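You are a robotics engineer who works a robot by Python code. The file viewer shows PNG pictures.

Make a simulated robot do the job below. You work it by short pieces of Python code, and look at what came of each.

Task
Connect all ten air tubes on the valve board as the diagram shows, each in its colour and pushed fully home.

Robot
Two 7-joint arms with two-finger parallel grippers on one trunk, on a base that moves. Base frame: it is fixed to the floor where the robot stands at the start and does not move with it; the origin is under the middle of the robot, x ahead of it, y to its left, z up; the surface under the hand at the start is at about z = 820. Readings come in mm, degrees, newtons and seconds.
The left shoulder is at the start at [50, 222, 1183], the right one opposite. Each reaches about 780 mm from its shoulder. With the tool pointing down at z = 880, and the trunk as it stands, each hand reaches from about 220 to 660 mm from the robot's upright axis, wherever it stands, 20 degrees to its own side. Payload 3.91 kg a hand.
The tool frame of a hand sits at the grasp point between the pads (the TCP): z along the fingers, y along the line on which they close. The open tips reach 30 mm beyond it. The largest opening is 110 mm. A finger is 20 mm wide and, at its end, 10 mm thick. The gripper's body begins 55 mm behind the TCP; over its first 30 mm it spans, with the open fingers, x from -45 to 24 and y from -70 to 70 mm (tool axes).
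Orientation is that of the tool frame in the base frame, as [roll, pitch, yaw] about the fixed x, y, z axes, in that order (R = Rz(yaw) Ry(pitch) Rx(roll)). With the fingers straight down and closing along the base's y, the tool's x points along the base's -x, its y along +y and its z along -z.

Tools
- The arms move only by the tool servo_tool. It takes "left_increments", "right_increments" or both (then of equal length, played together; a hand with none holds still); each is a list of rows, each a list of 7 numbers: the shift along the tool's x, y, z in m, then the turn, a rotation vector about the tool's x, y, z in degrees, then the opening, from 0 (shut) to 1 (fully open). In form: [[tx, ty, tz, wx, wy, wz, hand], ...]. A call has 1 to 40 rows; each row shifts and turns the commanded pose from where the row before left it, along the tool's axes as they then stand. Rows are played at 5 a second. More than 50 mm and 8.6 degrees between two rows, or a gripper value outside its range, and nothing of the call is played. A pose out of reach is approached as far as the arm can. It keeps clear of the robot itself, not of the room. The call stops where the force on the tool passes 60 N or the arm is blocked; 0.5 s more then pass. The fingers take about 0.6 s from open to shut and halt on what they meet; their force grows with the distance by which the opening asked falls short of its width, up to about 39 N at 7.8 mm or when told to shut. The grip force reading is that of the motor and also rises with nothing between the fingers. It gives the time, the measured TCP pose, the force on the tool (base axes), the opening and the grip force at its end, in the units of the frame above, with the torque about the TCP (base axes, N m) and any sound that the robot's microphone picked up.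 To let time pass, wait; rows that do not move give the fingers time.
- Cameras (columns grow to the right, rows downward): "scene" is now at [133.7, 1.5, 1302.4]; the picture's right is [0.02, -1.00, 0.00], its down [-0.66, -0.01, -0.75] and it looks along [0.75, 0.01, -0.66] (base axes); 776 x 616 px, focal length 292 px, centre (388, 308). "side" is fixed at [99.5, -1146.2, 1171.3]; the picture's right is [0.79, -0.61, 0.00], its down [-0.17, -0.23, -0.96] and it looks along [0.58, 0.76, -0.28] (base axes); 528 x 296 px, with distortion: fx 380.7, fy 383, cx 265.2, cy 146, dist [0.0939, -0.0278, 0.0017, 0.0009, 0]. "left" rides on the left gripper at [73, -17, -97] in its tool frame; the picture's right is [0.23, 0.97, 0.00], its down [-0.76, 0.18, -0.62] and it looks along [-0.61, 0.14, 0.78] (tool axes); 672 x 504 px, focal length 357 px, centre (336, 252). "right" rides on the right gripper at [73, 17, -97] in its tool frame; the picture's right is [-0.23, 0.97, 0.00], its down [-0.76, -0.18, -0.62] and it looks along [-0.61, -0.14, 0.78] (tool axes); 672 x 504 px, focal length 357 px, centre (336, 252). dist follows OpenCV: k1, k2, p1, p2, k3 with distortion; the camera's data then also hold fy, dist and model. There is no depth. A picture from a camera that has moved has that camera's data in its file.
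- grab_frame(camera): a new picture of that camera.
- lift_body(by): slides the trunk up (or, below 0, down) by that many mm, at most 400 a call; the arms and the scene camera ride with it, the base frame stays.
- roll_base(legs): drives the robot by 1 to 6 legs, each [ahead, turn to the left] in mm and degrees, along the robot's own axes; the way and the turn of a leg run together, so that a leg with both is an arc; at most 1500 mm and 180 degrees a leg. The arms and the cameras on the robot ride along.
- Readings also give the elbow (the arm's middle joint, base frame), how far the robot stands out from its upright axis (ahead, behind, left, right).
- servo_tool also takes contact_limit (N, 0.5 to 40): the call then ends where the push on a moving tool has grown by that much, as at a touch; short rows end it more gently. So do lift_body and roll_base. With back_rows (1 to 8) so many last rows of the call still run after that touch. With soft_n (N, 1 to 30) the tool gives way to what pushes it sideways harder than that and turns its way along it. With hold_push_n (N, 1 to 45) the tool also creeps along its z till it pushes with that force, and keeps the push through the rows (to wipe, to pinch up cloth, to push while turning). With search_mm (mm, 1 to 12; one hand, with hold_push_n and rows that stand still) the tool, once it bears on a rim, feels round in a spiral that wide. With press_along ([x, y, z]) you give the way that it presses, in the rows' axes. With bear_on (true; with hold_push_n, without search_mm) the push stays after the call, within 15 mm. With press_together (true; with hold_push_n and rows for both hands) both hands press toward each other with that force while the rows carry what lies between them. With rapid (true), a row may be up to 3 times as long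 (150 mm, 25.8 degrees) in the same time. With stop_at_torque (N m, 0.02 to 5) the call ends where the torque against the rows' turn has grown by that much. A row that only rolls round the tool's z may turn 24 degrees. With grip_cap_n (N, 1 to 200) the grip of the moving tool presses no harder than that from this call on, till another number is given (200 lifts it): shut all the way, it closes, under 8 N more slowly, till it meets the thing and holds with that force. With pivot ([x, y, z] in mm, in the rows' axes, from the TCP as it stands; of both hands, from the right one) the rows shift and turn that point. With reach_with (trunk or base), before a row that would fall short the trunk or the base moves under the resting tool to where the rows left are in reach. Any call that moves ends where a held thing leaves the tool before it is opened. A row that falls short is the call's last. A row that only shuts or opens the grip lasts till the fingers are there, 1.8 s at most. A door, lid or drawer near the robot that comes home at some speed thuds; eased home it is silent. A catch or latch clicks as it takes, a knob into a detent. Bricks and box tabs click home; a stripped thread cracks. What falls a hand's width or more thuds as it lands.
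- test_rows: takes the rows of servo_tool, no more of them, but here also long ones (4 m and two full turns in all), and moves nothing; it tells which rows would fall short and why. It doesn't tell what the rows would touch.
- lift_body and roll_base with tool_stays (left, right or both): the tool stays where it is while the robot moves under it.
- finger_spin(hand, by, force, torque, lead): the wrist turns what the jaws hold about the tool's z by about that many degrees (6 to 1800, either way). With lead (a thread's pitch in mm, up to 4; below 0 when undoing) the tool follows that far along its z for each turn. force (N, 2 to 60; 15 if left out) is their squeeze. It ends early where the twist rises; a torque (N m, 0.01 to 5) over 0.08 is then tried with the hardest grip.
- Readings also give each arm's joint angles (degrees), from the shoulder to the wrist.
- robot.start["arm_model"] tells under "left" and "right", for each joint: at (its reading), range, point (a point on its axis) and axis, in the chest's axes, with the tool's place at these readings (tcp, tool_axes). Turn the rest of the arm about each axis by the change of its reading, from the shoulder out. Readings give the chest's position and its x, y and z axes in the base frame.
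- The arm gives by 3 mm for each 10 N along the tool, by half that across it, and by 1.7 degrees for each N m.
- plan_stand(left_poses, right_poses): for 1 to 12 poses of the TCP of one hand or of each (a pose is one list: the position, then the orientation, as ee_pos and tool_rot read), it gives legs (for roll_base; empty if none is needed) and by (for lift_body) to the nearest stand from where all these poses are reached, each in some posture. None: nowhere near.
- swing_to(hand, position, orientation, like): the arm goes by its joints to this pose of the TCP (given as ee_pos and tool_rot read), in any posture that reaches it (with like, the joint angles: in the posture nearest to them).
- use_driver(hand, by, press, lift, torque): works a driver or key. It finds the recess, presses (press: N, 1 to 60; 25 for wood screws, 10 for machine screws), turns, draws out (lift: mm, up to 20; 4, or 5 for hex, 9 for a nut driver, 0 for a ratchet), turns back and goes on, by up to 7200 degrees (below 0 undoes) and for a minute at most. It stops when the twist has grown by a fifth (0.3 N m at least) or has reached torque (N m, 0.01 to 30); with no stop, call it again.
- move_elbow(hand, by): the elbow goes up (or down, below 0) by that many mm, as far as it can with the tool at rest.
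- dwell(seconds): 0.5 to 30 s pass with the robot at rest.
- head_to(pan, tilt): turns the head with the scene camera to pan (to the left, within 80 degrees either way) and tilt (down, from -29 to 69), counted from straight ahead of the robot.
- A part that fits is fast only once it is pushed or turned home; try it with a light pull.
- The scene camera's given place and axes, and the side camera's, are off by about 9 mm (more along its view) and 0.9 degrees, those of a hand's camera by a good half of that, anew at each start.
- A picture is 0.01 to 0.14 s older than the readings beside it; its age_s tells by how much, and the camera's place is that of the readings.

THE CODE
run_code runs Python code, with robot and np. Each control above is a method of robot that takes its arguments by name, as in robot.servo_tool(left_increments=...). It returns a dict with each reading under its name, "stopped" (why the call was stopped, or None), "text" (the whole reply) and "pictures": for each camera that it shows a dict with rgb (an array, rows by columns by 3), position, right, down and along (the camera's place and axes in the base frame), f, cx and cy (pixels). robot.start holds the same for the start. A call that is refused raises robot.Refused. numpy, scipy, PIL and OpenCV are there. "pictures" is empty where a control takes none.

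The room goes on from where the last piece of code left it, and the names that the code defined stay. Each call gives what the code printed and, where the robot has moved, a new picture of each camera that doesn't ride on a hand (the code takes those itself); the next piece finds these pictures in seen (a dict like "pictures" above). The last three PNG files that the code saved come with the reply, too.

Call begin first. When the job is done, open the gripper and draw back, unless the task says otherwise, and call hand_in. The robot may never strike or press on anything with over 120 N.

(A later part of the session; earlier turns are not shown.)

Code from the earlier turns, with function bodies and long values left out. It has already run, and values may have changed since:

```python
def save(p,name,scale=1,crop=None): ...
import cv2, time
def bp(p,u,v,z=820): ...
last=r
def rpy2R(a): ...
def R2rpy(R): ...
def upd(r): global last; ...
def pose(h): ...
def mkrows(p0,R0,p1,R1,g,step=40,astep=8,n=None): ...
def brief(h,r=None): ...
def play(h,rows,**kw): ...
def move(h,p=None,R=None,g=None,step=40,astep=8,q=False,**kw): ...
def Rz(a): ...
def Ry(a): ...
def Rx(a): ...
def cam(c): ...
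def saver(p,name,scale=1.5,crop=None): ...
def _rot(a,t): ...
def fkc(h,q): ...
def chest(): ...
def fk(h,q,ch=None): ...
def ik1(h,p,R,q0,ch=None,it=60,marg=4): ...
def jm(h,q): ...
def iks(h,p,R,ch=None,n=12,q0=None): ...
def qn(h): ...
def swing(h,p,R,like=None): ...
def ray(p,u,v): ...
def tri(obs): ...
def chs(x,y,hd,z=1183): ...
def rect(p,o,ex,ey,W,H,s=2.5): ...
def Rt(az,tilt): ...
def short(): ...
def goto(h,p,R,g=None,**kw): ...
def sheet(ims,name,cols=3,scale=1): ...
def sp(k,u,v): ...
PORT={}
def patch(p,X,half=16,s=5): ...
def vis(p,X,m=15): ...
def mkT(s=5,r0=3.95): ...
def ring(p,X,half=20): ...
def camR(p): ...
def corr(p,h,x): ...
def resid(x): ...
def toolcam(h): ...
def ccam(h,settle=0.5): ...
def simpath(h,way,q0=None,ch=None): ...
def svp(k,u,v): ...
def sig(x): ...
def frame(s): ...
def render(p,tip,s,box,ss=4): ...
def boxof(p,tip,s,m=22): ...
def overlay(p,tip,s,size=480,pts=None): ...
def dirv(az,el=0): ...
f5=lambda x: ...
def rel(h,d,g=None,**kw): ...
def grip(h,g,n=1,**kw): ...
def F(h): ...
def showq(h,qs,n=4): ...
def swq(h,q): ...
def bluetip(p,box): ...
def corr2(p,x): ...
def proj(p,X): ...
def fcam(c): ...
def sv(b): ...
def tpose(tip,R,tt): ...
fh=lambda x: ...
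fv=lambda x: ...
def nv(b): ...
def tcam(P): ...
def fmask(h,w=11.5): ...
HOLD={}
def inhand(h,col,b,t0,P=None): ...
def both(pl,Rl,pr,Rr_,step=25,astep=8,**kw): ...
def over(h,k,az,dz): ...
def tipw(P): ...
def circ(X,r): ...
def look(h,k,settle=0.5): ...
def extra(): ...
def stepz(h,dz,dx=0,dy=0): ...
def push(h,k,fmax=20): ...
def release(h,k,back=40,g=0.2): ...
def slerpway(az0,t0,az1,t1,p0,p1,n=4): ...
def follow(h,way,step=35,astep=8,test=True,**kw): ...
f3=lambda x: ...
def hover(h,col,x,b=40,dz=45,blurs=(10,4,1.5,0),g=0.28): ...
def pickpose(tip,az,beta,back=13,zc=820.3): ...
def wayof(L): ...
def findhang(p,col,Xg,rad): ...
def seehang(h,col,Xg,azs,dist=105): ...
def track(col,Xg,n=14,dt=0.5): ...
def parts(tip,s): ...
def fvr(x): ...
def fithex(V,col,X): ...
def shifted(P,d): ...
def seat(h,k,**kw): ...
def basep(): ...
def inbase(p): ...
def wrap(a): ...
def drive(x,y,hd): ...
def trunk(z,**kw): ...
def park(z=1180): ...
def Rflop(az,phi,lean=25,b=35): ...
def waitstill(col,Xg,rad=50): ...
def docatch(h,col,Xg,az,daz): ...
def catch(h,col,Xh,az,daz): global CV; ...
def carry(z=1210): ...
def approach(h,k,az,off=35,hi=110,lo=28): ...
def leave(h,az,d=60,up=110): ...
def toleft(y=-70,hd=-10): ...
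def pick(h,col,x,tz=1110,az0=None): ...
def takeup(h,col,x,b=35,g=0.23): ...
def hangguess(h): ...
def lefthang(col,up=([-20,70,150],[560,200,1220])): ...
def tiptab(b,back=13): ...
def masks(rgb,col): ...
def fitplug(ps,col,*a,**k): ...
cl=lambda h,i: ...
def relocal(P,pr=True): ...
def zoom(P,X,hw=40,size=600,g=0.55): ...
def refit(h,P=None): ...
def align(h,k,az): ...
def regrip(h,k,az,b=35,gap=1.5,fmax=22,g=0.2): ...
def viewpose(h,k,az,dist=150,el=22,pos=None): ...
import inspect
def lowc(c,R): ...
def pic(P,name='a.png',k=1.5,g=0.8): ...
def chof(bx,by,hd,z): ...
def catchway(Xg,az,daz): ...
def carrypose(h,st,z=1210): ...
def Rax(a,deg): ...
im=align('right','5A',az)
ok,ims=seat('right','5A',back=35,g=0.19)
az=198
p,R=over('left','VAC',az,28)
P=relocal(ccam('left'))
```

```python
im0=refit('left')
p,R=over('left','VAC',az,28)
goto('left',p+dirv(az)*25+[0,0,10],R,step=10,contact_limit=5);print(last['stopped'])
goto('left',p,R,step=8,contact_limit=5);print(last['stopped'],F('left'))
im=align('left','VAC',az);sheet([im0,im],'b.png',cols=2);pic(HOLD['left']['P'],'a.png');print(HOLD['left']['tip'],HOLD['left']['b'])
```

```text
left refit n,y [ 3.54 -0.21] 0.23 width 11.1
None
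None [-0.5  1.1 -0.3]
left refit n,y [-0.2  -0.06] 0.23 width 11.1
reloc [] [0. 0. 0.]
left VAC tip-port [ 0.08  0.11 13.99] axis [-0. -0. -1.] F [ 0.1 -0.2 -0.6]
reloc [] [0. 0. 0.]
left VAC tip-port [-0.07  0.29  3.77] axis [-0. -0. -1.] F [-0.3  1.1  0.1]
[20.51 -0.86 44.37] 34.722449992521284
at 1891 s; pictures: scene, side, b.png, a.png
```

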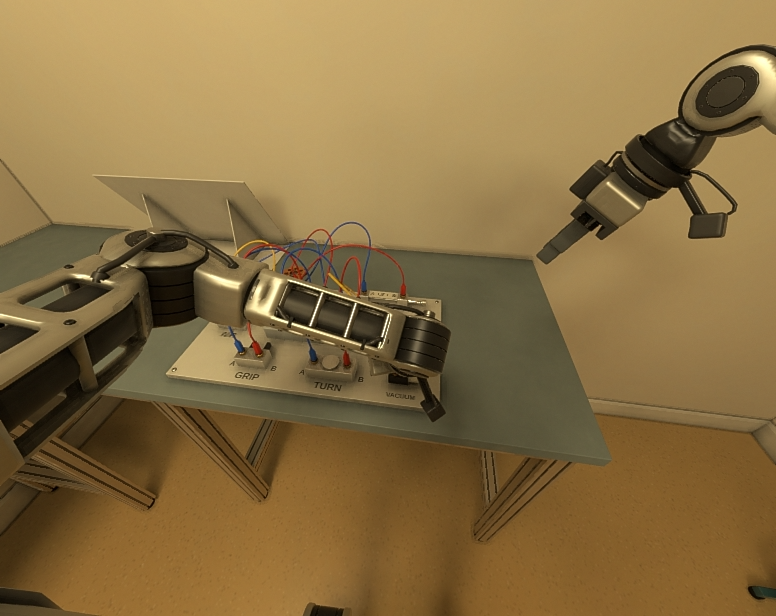

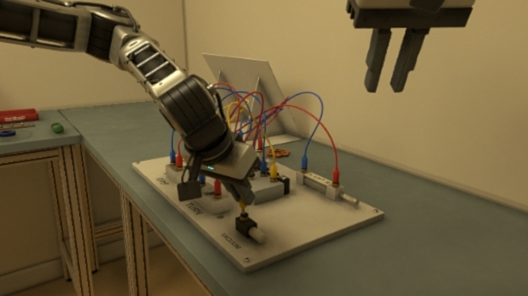

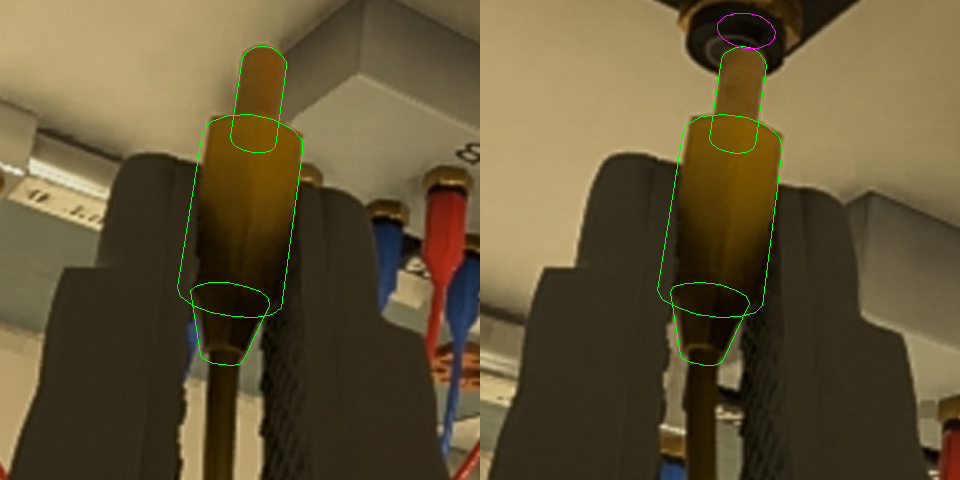

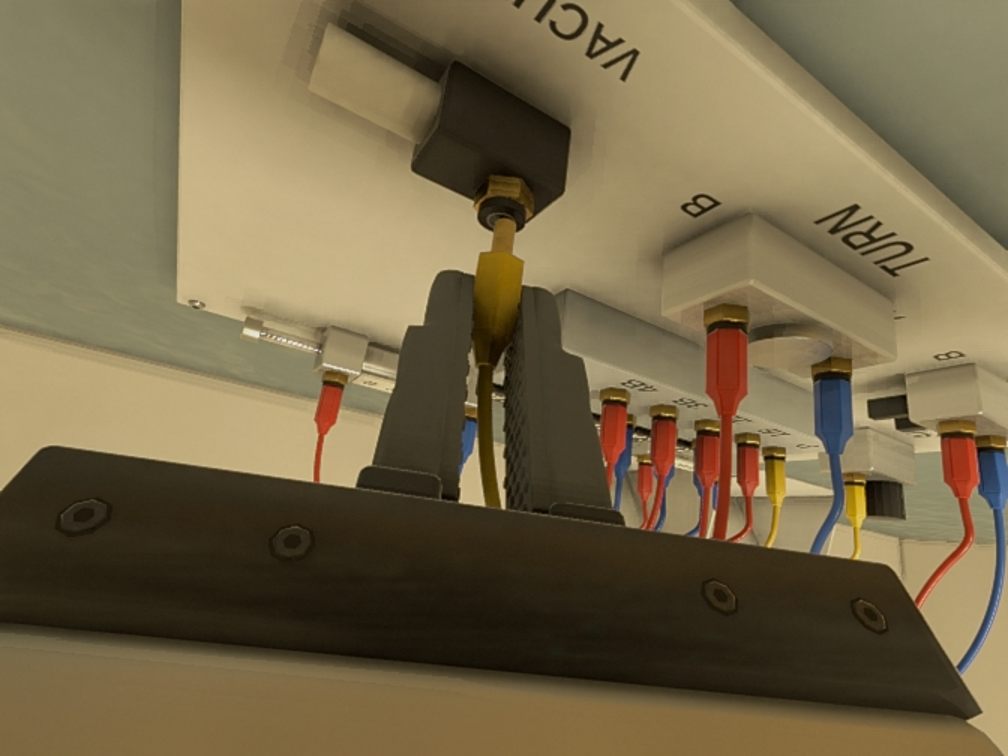

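```python
rel('left',[0,0,6])
pv,Rv=viewpose('right','VAC',-80,dist=235,el=19,pos=PORT['VAC']+[0,0,18]);print(pv,simpath('right',[(pv+[0,-30,80],Rv),(pv,Rv)]))
goto('right',pv+[0,-30,80],Rv,g=0.8,step=20);goto('right',pv,Rv,step=12,contact_limit=4);print(last['stopped'])
PR=ccam('right');PL=ccam('left',0)
t=tipw(PL);s=PL['tR']@sv(HOLD['left']['b'])
sheet([overlay(P_,t,s,pts=[circ(PORT['VAC'],4)]) for P_ in (PL,PR)],'b.png',cols=2)
sheet([zoom(P_,PORT['VAC']+[0,0,15],h_,700,0.55) for P_,h_ in ((PL,70),(PR,50))],'a.png',cols=2)
print(proj(PL,PORT['VAC']+[0,0,15]),proj(PR,PORT['VAC']+[0,0,15]),t-PORT['VAC'])
```

```text
[ 486.74 -753.9   920.24] (array([ 73.77,  36.22, -89.53,  77.66, 112.14, -62.08, -68.97]), np.float64(37.0), np.float64(0.0))
None
[334.55 159.95] [380.23 226.36] [-0.85 -0.04  9.81]
at 1898 s; pictures: scene, side, b.png, a.png
```

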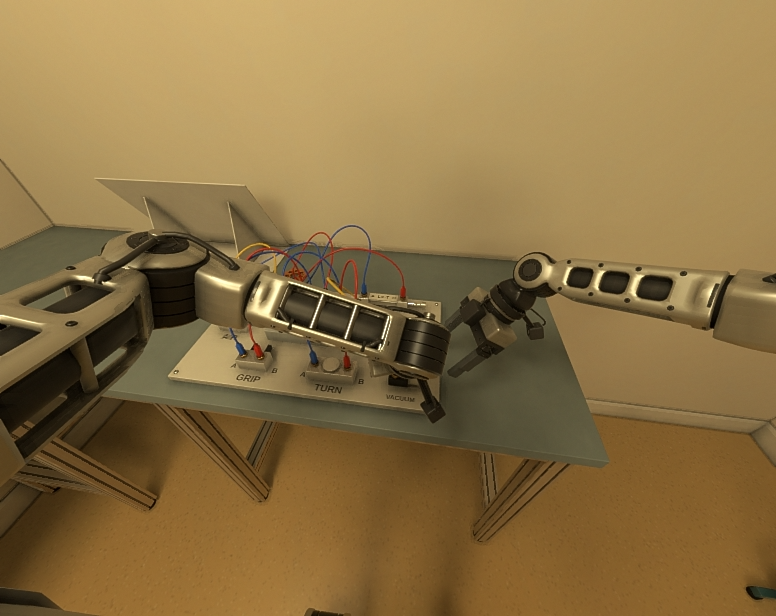

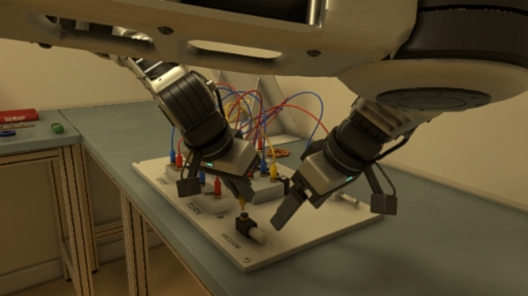

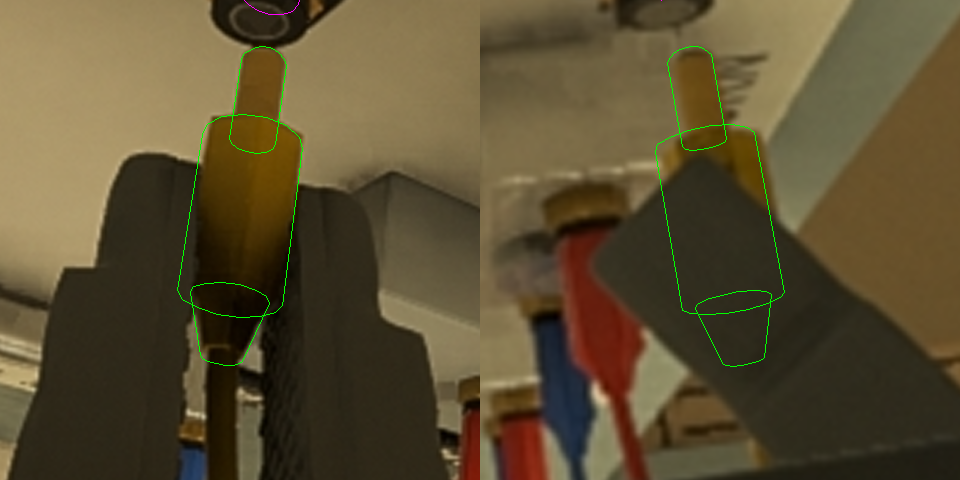

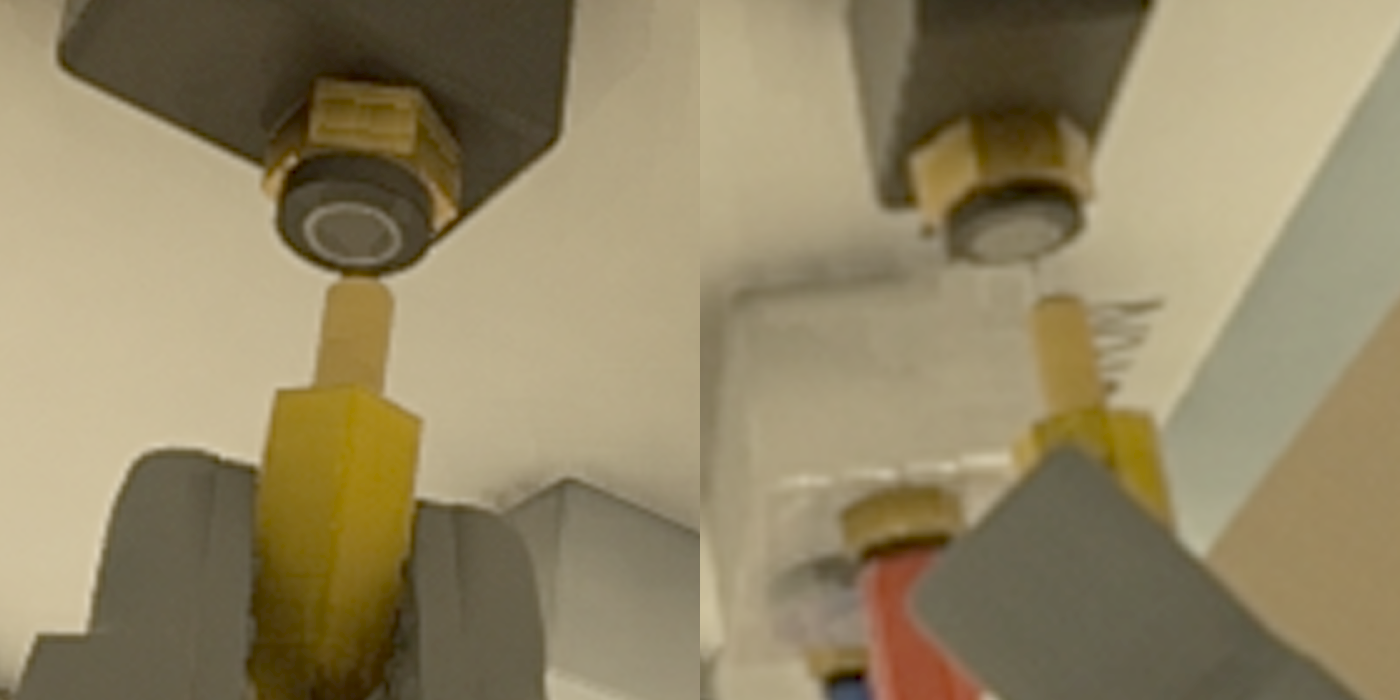

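```python
cl=proj(PL,PORT['VAC']+[0,0,15]);cr=proj(PR,PORT['VAC']+[0,0,15])
L=lambda u,v:(PL,cl[0]+(u-350)/5,cl[1]+(v-350)/5);Rr=lambda u,v:(PR,cr[0]+(u-700-350)/7,cr[1]+(v-350)/7)
Xp,e1=tri([L(352,231),Rr(1014,232)]);Xt,e2=tri([L(361,298),Rr(1058,304)]);print(Xp,e1,Xt,e2,'port-old',Xp-PORT['VAC'],'tip-port',Xt-Xp,'model tip',t)
PORT['VAC']=Xp;HOLD['left']['tip']=PL['tR'].T@(Xt-PL['tp']);print(HOLD['left']['tip'])
d=Xt-Xp;rel('left',[-d[0],-d[1],5-d[2]])
PR=ccam('right');PL=ccam('left',0);t=tipw(PL);print(t-Xp)
sheet([zoom(P_,Xp+[0,0,10],h_,700,0.55) for P_,h_ in ((PL,70),(PR,50))],'a.png',cols=2)
```

```text
[ 450.32 -643.95  865.96] [0.0, 0.0] [ 447.4  -643.56  873.71] [0.1, 0.1] port-old [ 1.52 -0.73  3.02] tip-port [-2.92  0.4   7.75] model tip [ 447.95 -643.26  872.75]
[20.46 -0.98 43.23]
[ 0.14 -1.74  6.1 ]
at 1899 s; pictures: scene, side, a.png
```

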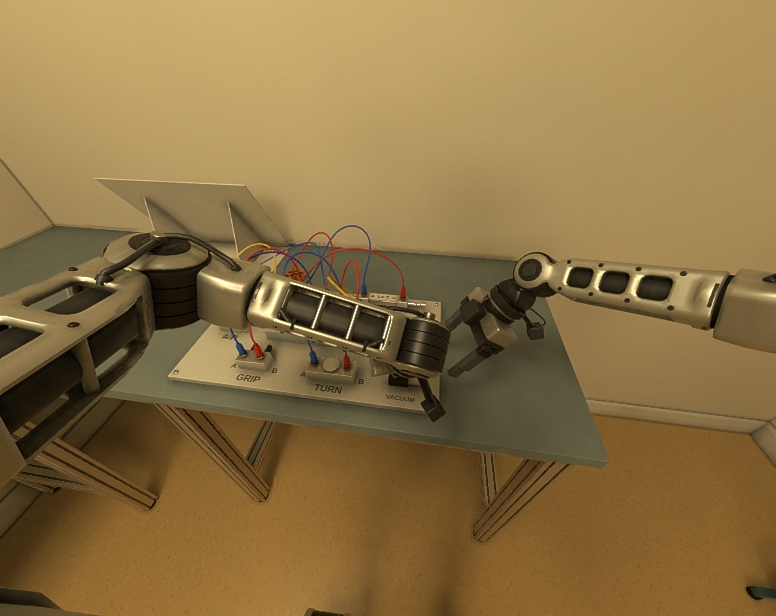

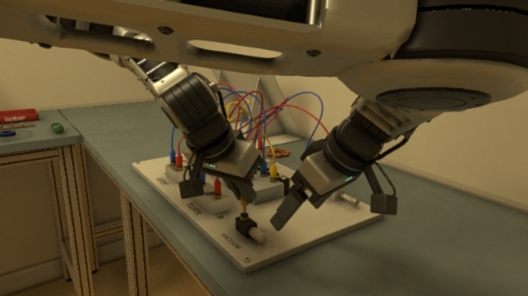

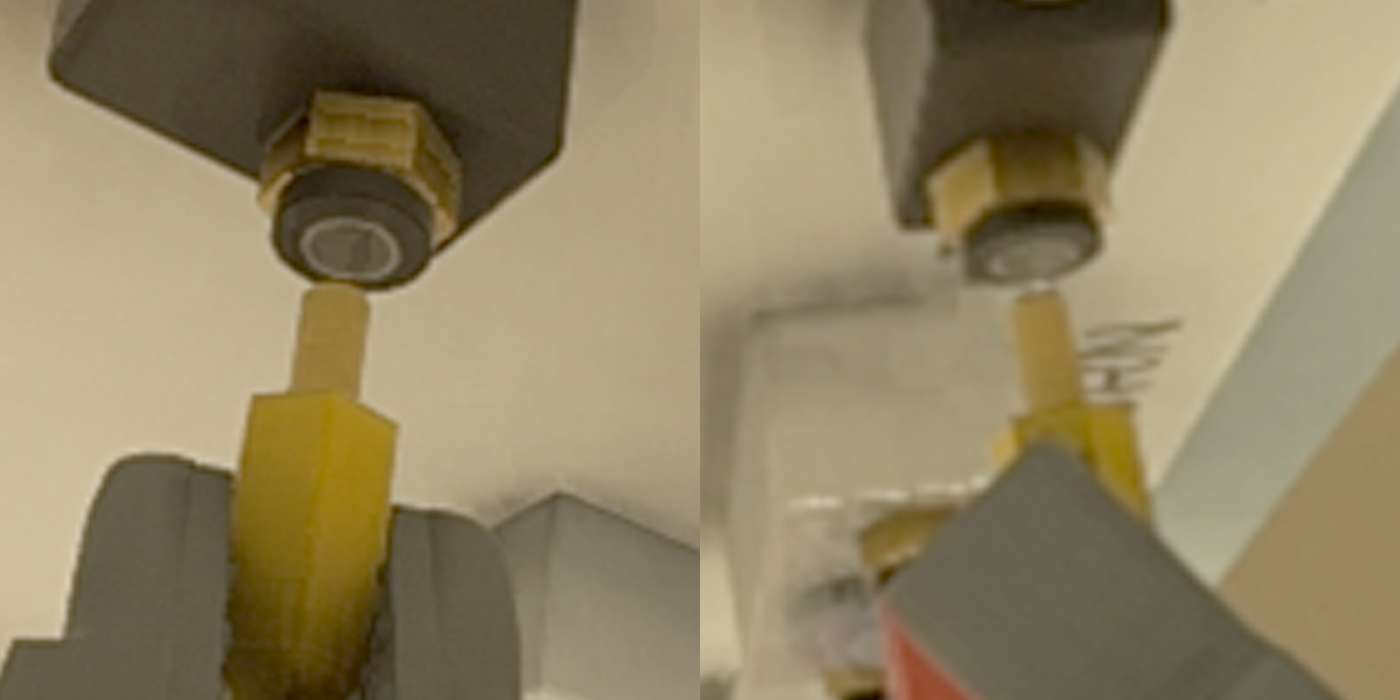

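```python
rel('left',[-0.2,0.9,0]);PL=ccam('left');d=tipw(PL)-Xp;print(d)
HOLD['left']['dz']=d[2];HOLD['left']['z0']=last['left_ee_pos'][2]
snap,d,im=push('left','VAC');print(snap,d)
PR=ccam('right',0);PL=ccam('left',0)
sheet([zoom(P_,Xp+[0,0,10],h_,700,0.55) for P_,h_ in ((PL,70),(PR,50))],'a.png',cols=2)
```

```text
[ 0.4  -0.01  5.4 ]
2/4.9:0(1) | 0/2.4:-1(1) | -2/0.5:1(2) | -4/0.5:3(3) | -6/-1.9:3(2) | -8/-3.4:5(2) | -10/-4.1:7(2) | -12/-5.3:10(2) | -14/-5.7:12(3) | -16/-7.7:9(4) heard: snap | -18/-8.9:10(4) | -20/-9.0:15(4) | -22/-9.0:19(5) | -24/-9.0:23(5)
reloc [] [0. 0. 0.]
left VAC tip-port [ -0.27  -1.73 -11.42] axis [ 0.01 -0.   -1.  ] F [-5.2  0.9 22.7]
True [ -0.27  -1.73 -11.42]
at 1910 s; pictures: scene, side, a.png
```

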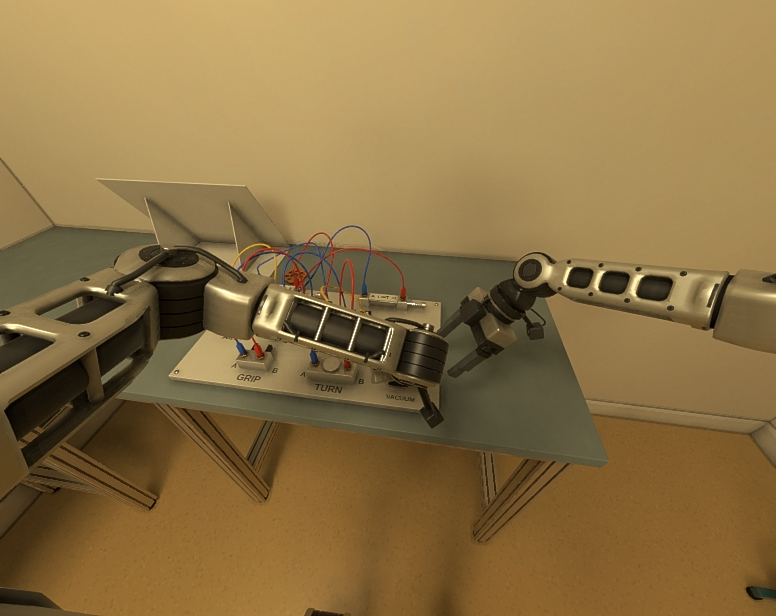

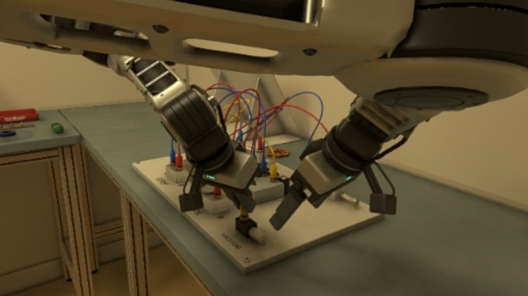

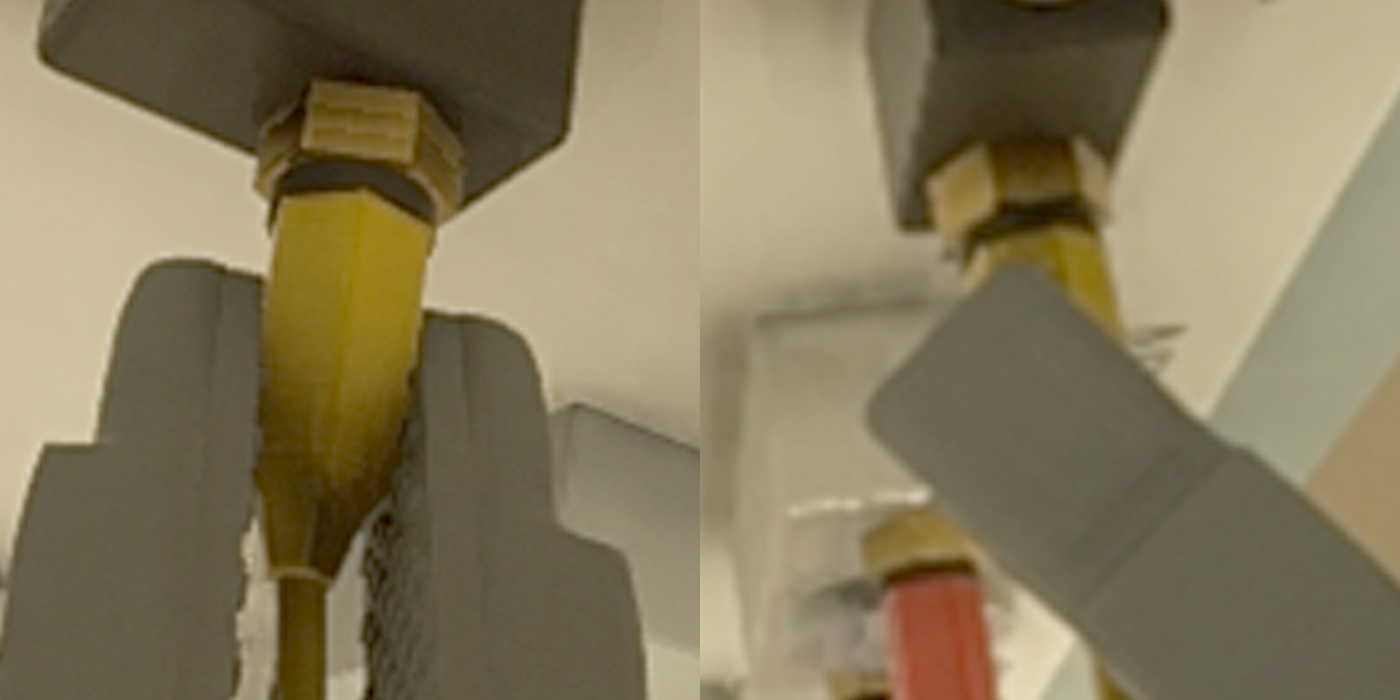

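```python
im=release('left','VAC',back=35,g=0.19)
PR=ccam('right',0)
print(leave('left',200,d=80,up=100))
goto('left',[340,-560,1180],Rt(160,25),step=20)
sheet([cv2.resize(im,(700,700)),zoom(PR,Xp+[0,0,10],50,700,0.55)],'a.png',cols=2)
PR=ccam('right');pic(PR,'b.png',2,0.7)
```

```text
pull [1.7, -0.3, -2.6] rose 0.1 []
left t 1916.2 pos [424.2, -650.9, 931.9] rot [179.9, 34.6, -162.2] F [0.2, -0.3, 0.5] w 20.9 gf 0.1 
reloc [] [0. 0. 0.]
left t 1923.6 pos [348.0, -679.6, 1045.6] rot [180.0, 34.6, -162.2] F [-0.4, 0.6, 1.3] w 20.9 gf 0.0 
True
at 1927 s; pictures: scene, side, a.png, b.png
```

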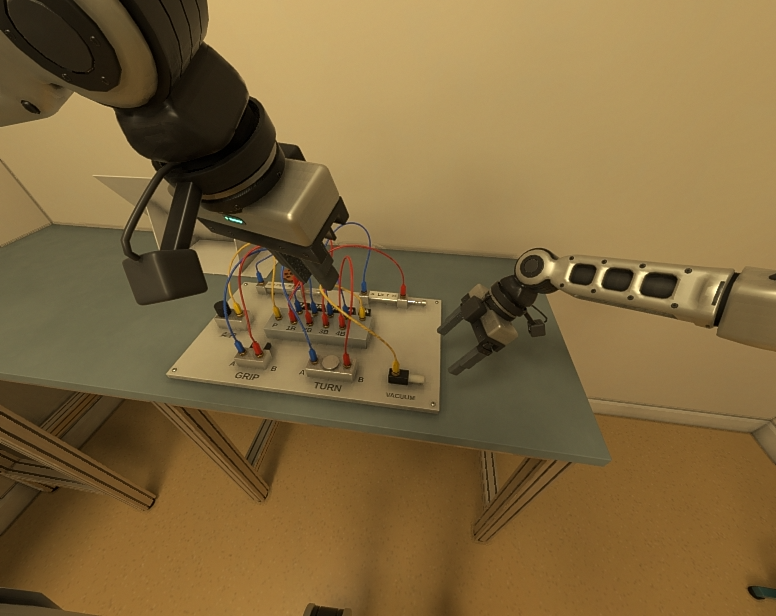

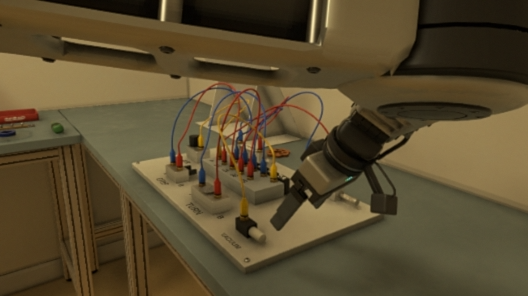

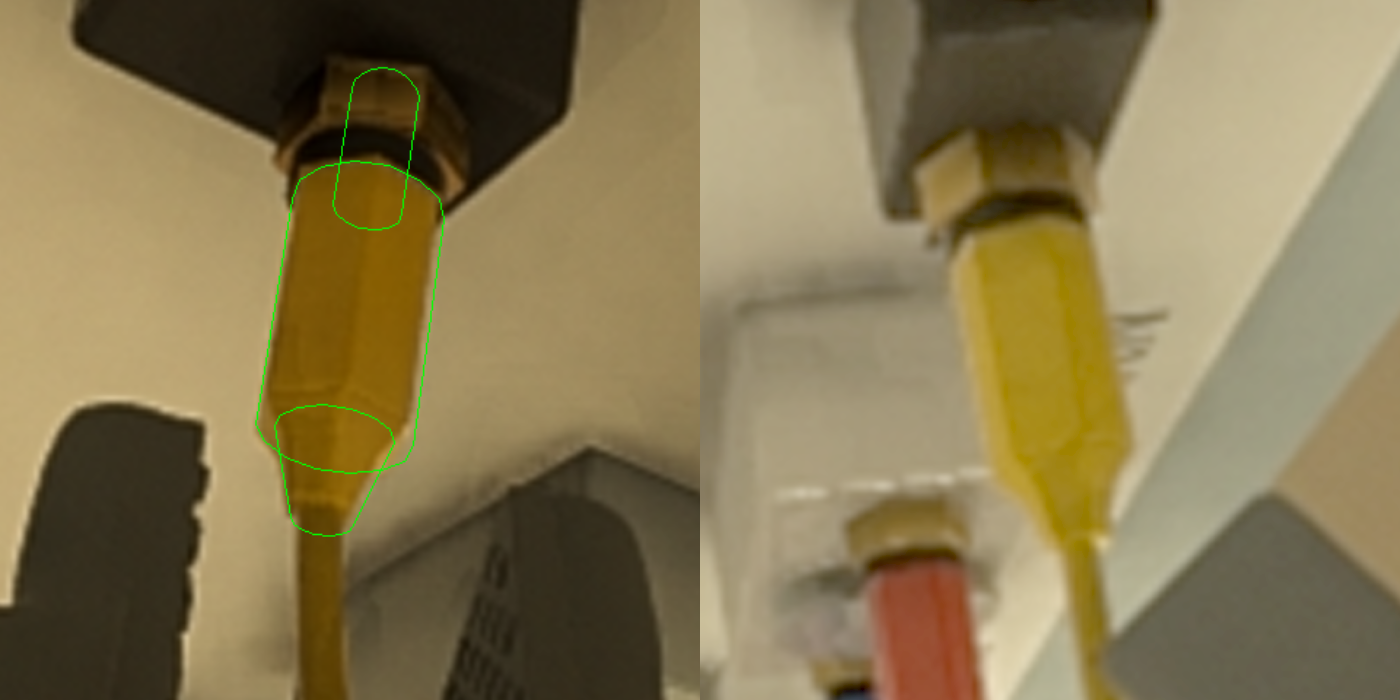

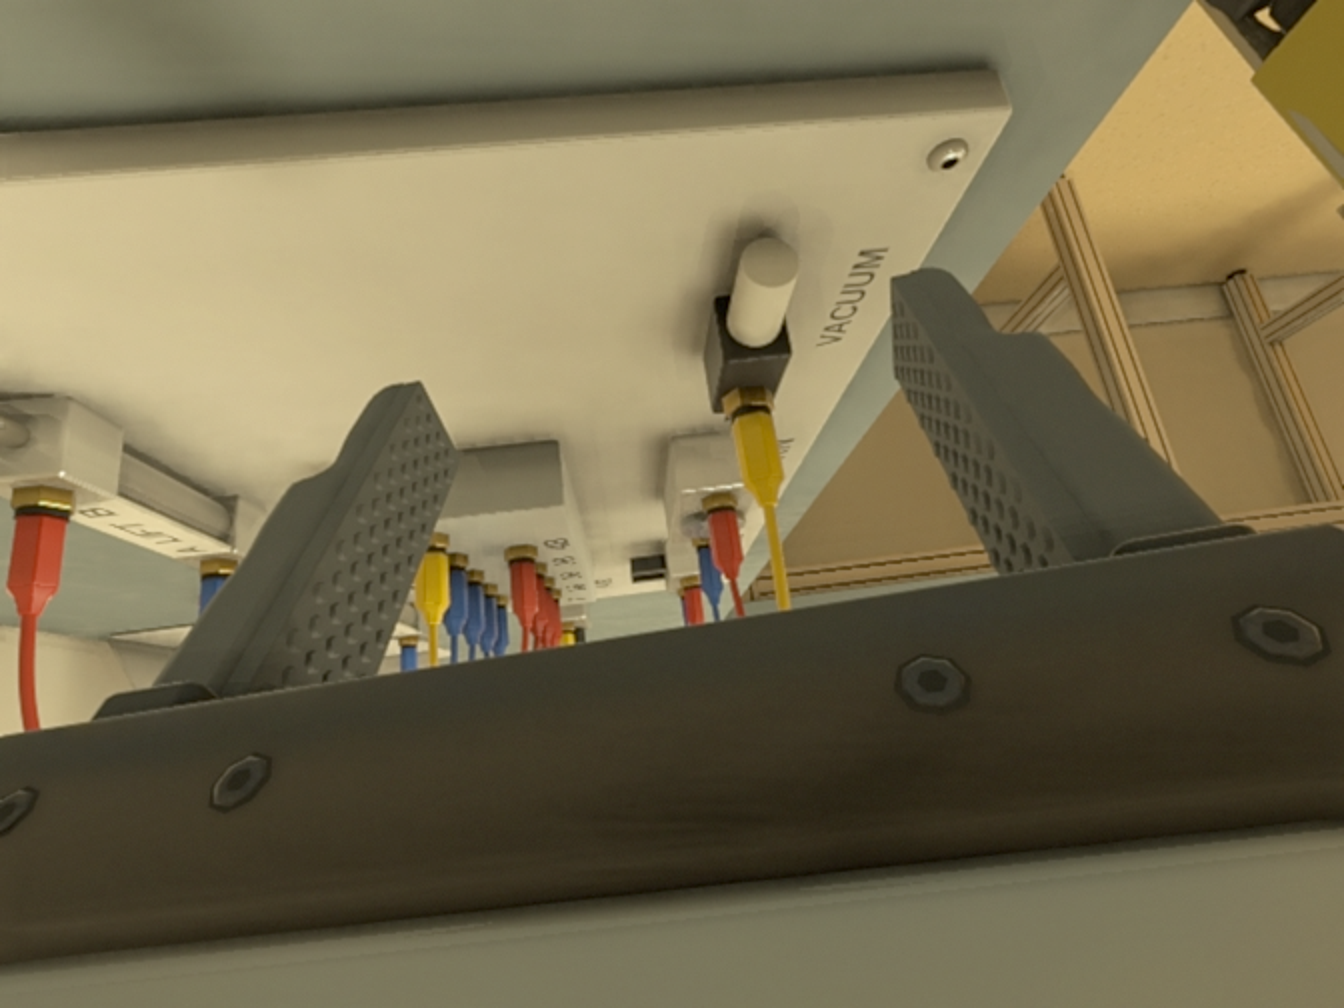

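```python
def upz(P,k,size=320,span=26,g=0.6):
    X=PORT[k]+[0,0,6];c=proj(P,X);up=proj(P,X+[0,0,10])-c;ang=np.degrees(np.arctan2(up[0],-up[1]))
    dist=(X-P['position'])@P['along'];k_=size/(2*span*P['f']/dist)
    M=cv2.getRotationMatrix2D((float(c[0]),float(c[1])),float(ang),float(k_));M[:,2]+=np.array([size/2,size/2])-c
    im=cv2.warpAffine(P['rgb'],M,(size,size),flags=cv2.INTER_CUBIC);im=(255*(im/255.)**g).astype(np.uint8)
    cv2.putText(im,f'{k} {dist:.0f}',(5,22),cv2.FONT_HERSHEY_SIMPLEX,0.7,(0,255,0),2);return im
goto('right',[520,-760,940],Rt(-95,35),g=1.0,step=15,contact_limit=4)
goto('right',[560,-680,915],Rt(-118,42),step=12,contact_limit=4);print(last['stopped'])
V1=ccam('right');pic(V1,'a.png',2,0.7)
sheet([upz(V1,k) for k in ['5A','4A','3A','2A','1A','LA','4B','3B','2B','1B','P','FB']],'b.png',cols=6)
```

```text
None
at 1933 s; pictures: scene, side, a.png, b.png
```

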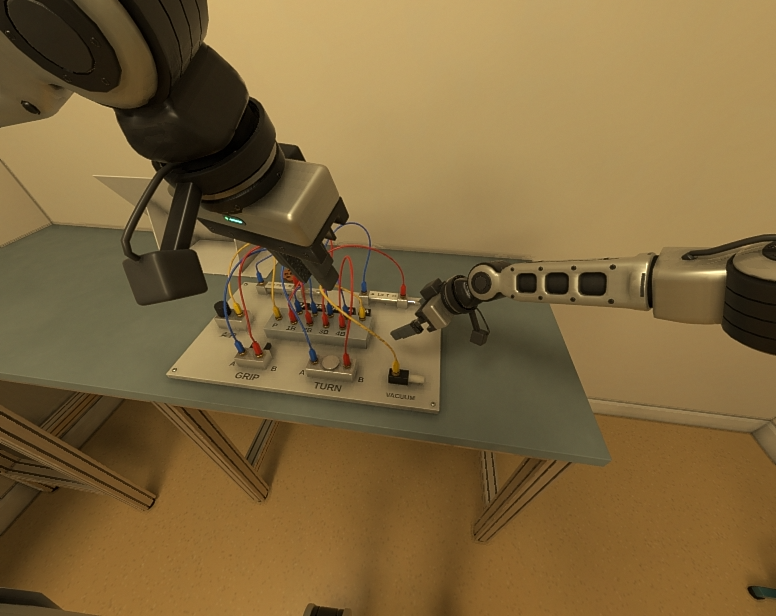

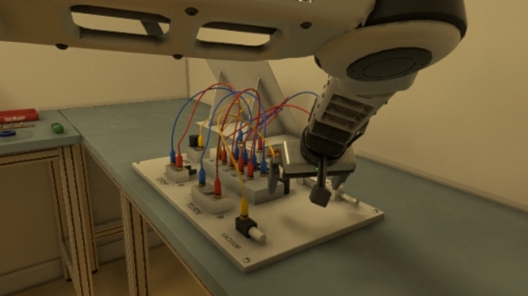

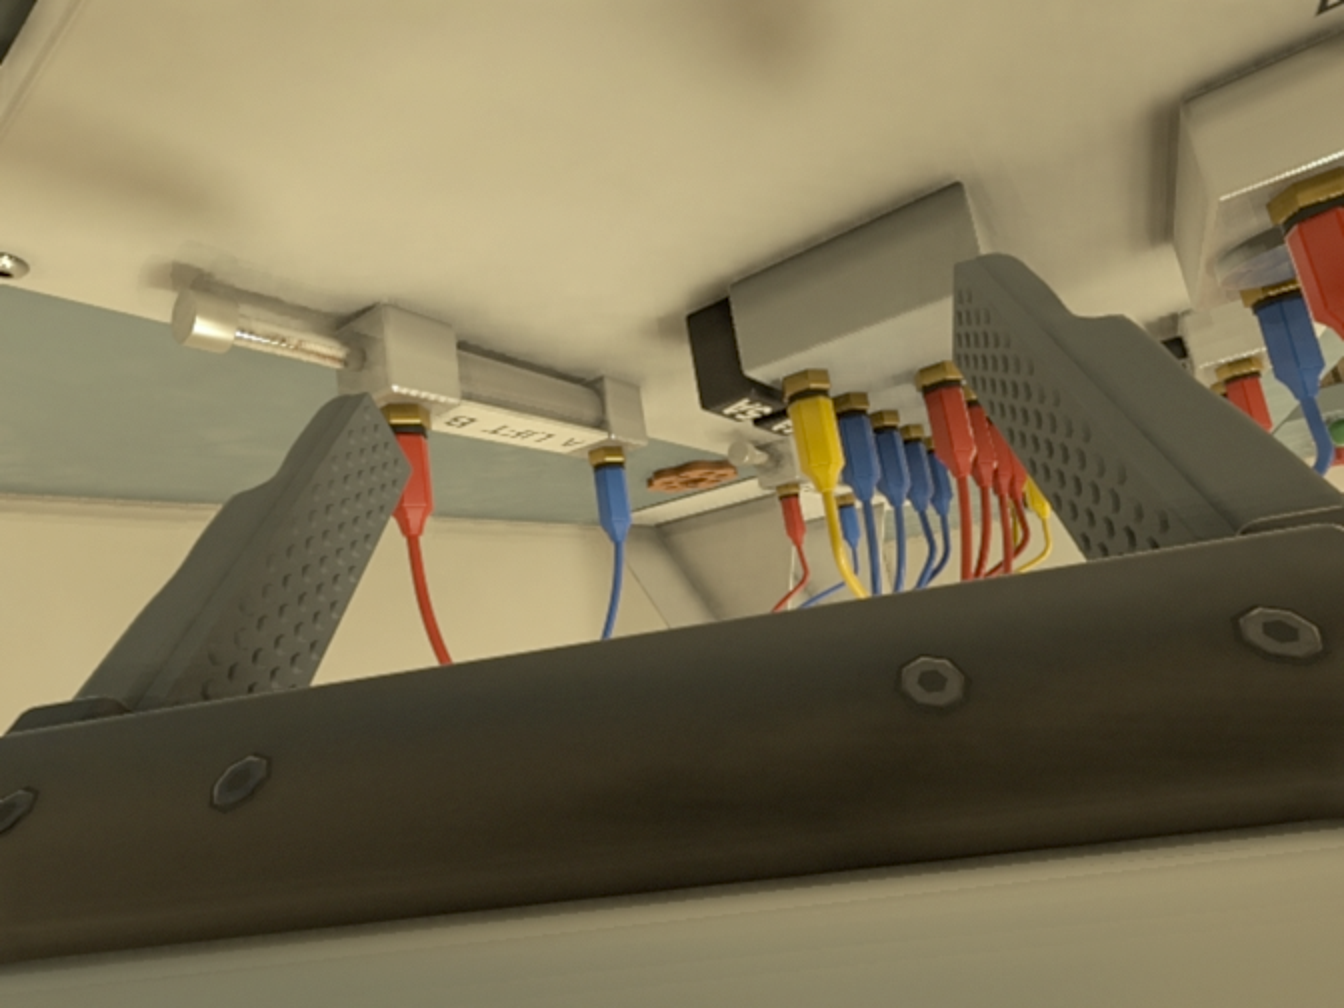

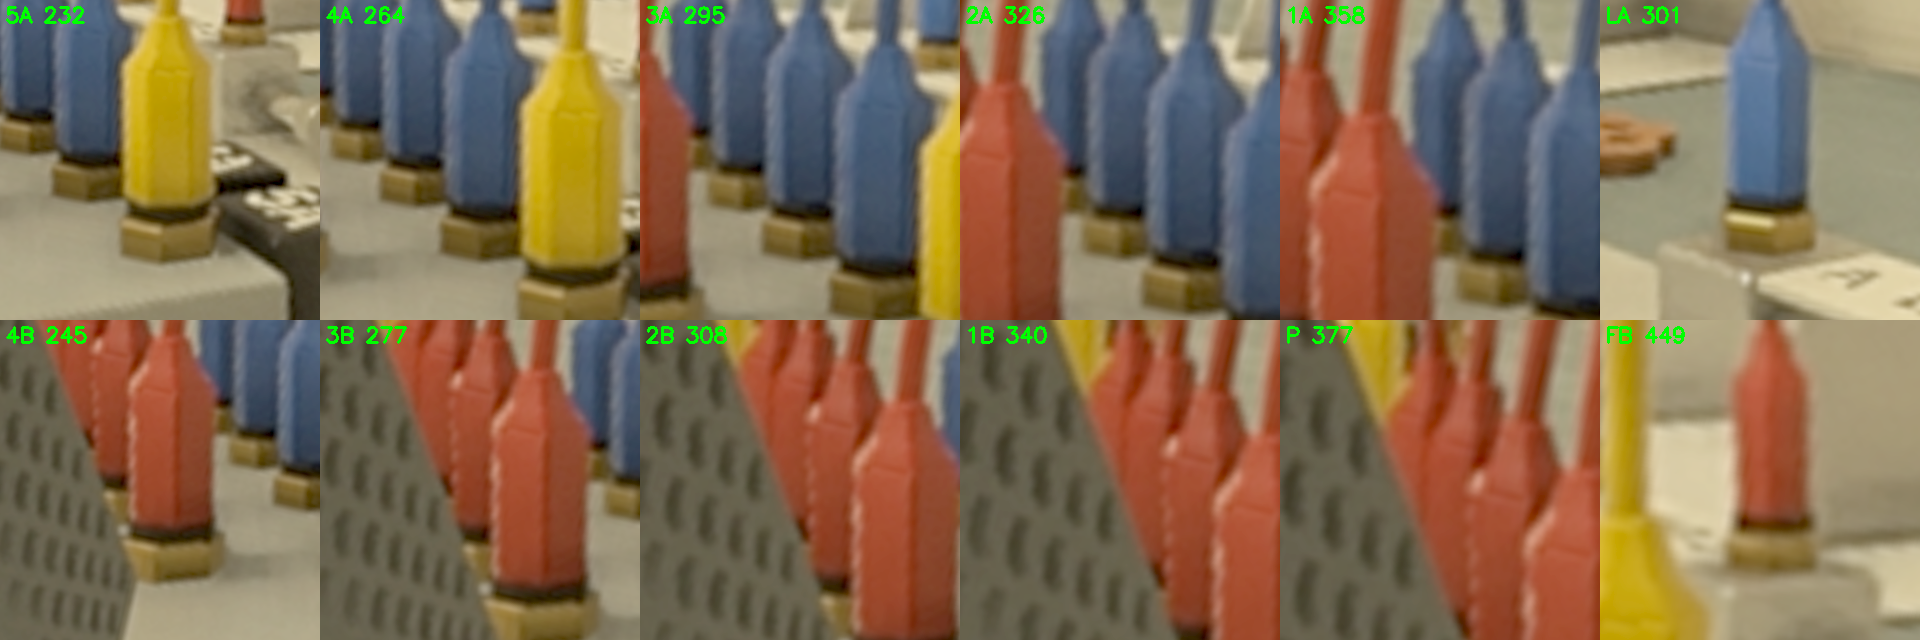

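```python
goto('right',[520,-790,960],Rt(-110,35),step=15,contact_limit=4);goto('right',[440,-870,1150],Rt(-125,20),step=25)
goto('left',[340,-480,1190],Rt(140,15),step=25);park(1190)
r=upd(robot.roll_base(legs=[[-60,0]]));drive(-66,-330,0);upd(robot.head_to(pan=-5,tilt=38));grip('left',1.0)
w=[(np.array([340,-300,1080.]),Rt(165,35)),(np.array([365,-400,925.]),Rt(180,40))]
print(simpath('left',w))
```

```text
base [ -67.1 -327.     0.5] None
(array([  79.33,   -0.19, -105.74,   97.32,   37.66,  -85.71,  106.59]), np.float64(15.4), np.float64(0.0))
at 1956 s; pictures: scene, side
```

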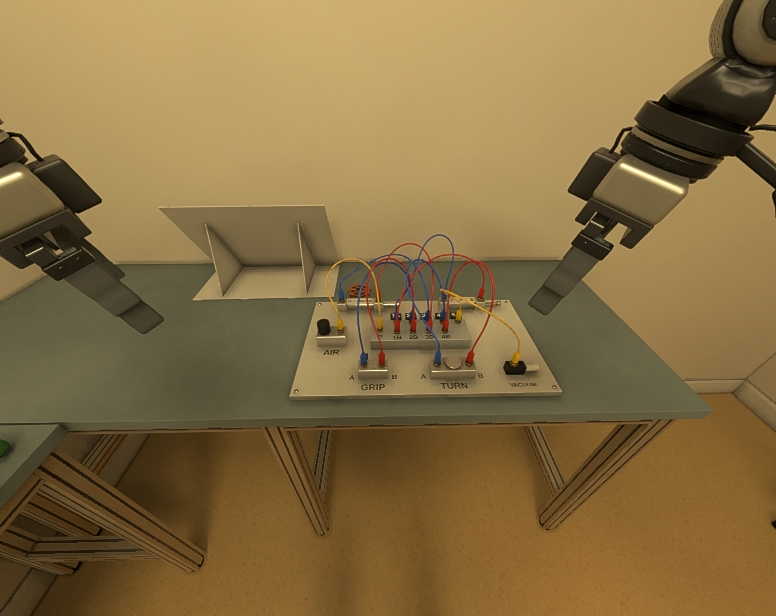

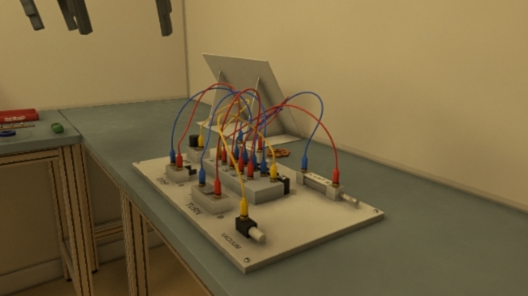

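```python
goto('left',*w[0],step=20);goto('left',[375,-395,915],Rt(180,38),step=15,contact_limit=4);print(last['stopped'])
V2=ccam('left');pic(V2,'a.png',2,0.7)
goto('left',[378,-290,915],Rt(172,38),step=15,contact_limit=4);print(last['stopped'])
V3=ccam('left');pic(V3,'c.png',2,0.7)
sheet([upz(V2,k) for k in ['GA','GB','TA','P','1B','2B','3B','1A','2A']]+[upz(V3,k) for k in ['GA','GB','AIR','P','1B','2B','1A','FA','FB']],'b.png',cols=6)
```

```text
None
None
at 1973 s; pictures: scene, side, a.png, c.png, b.png
```

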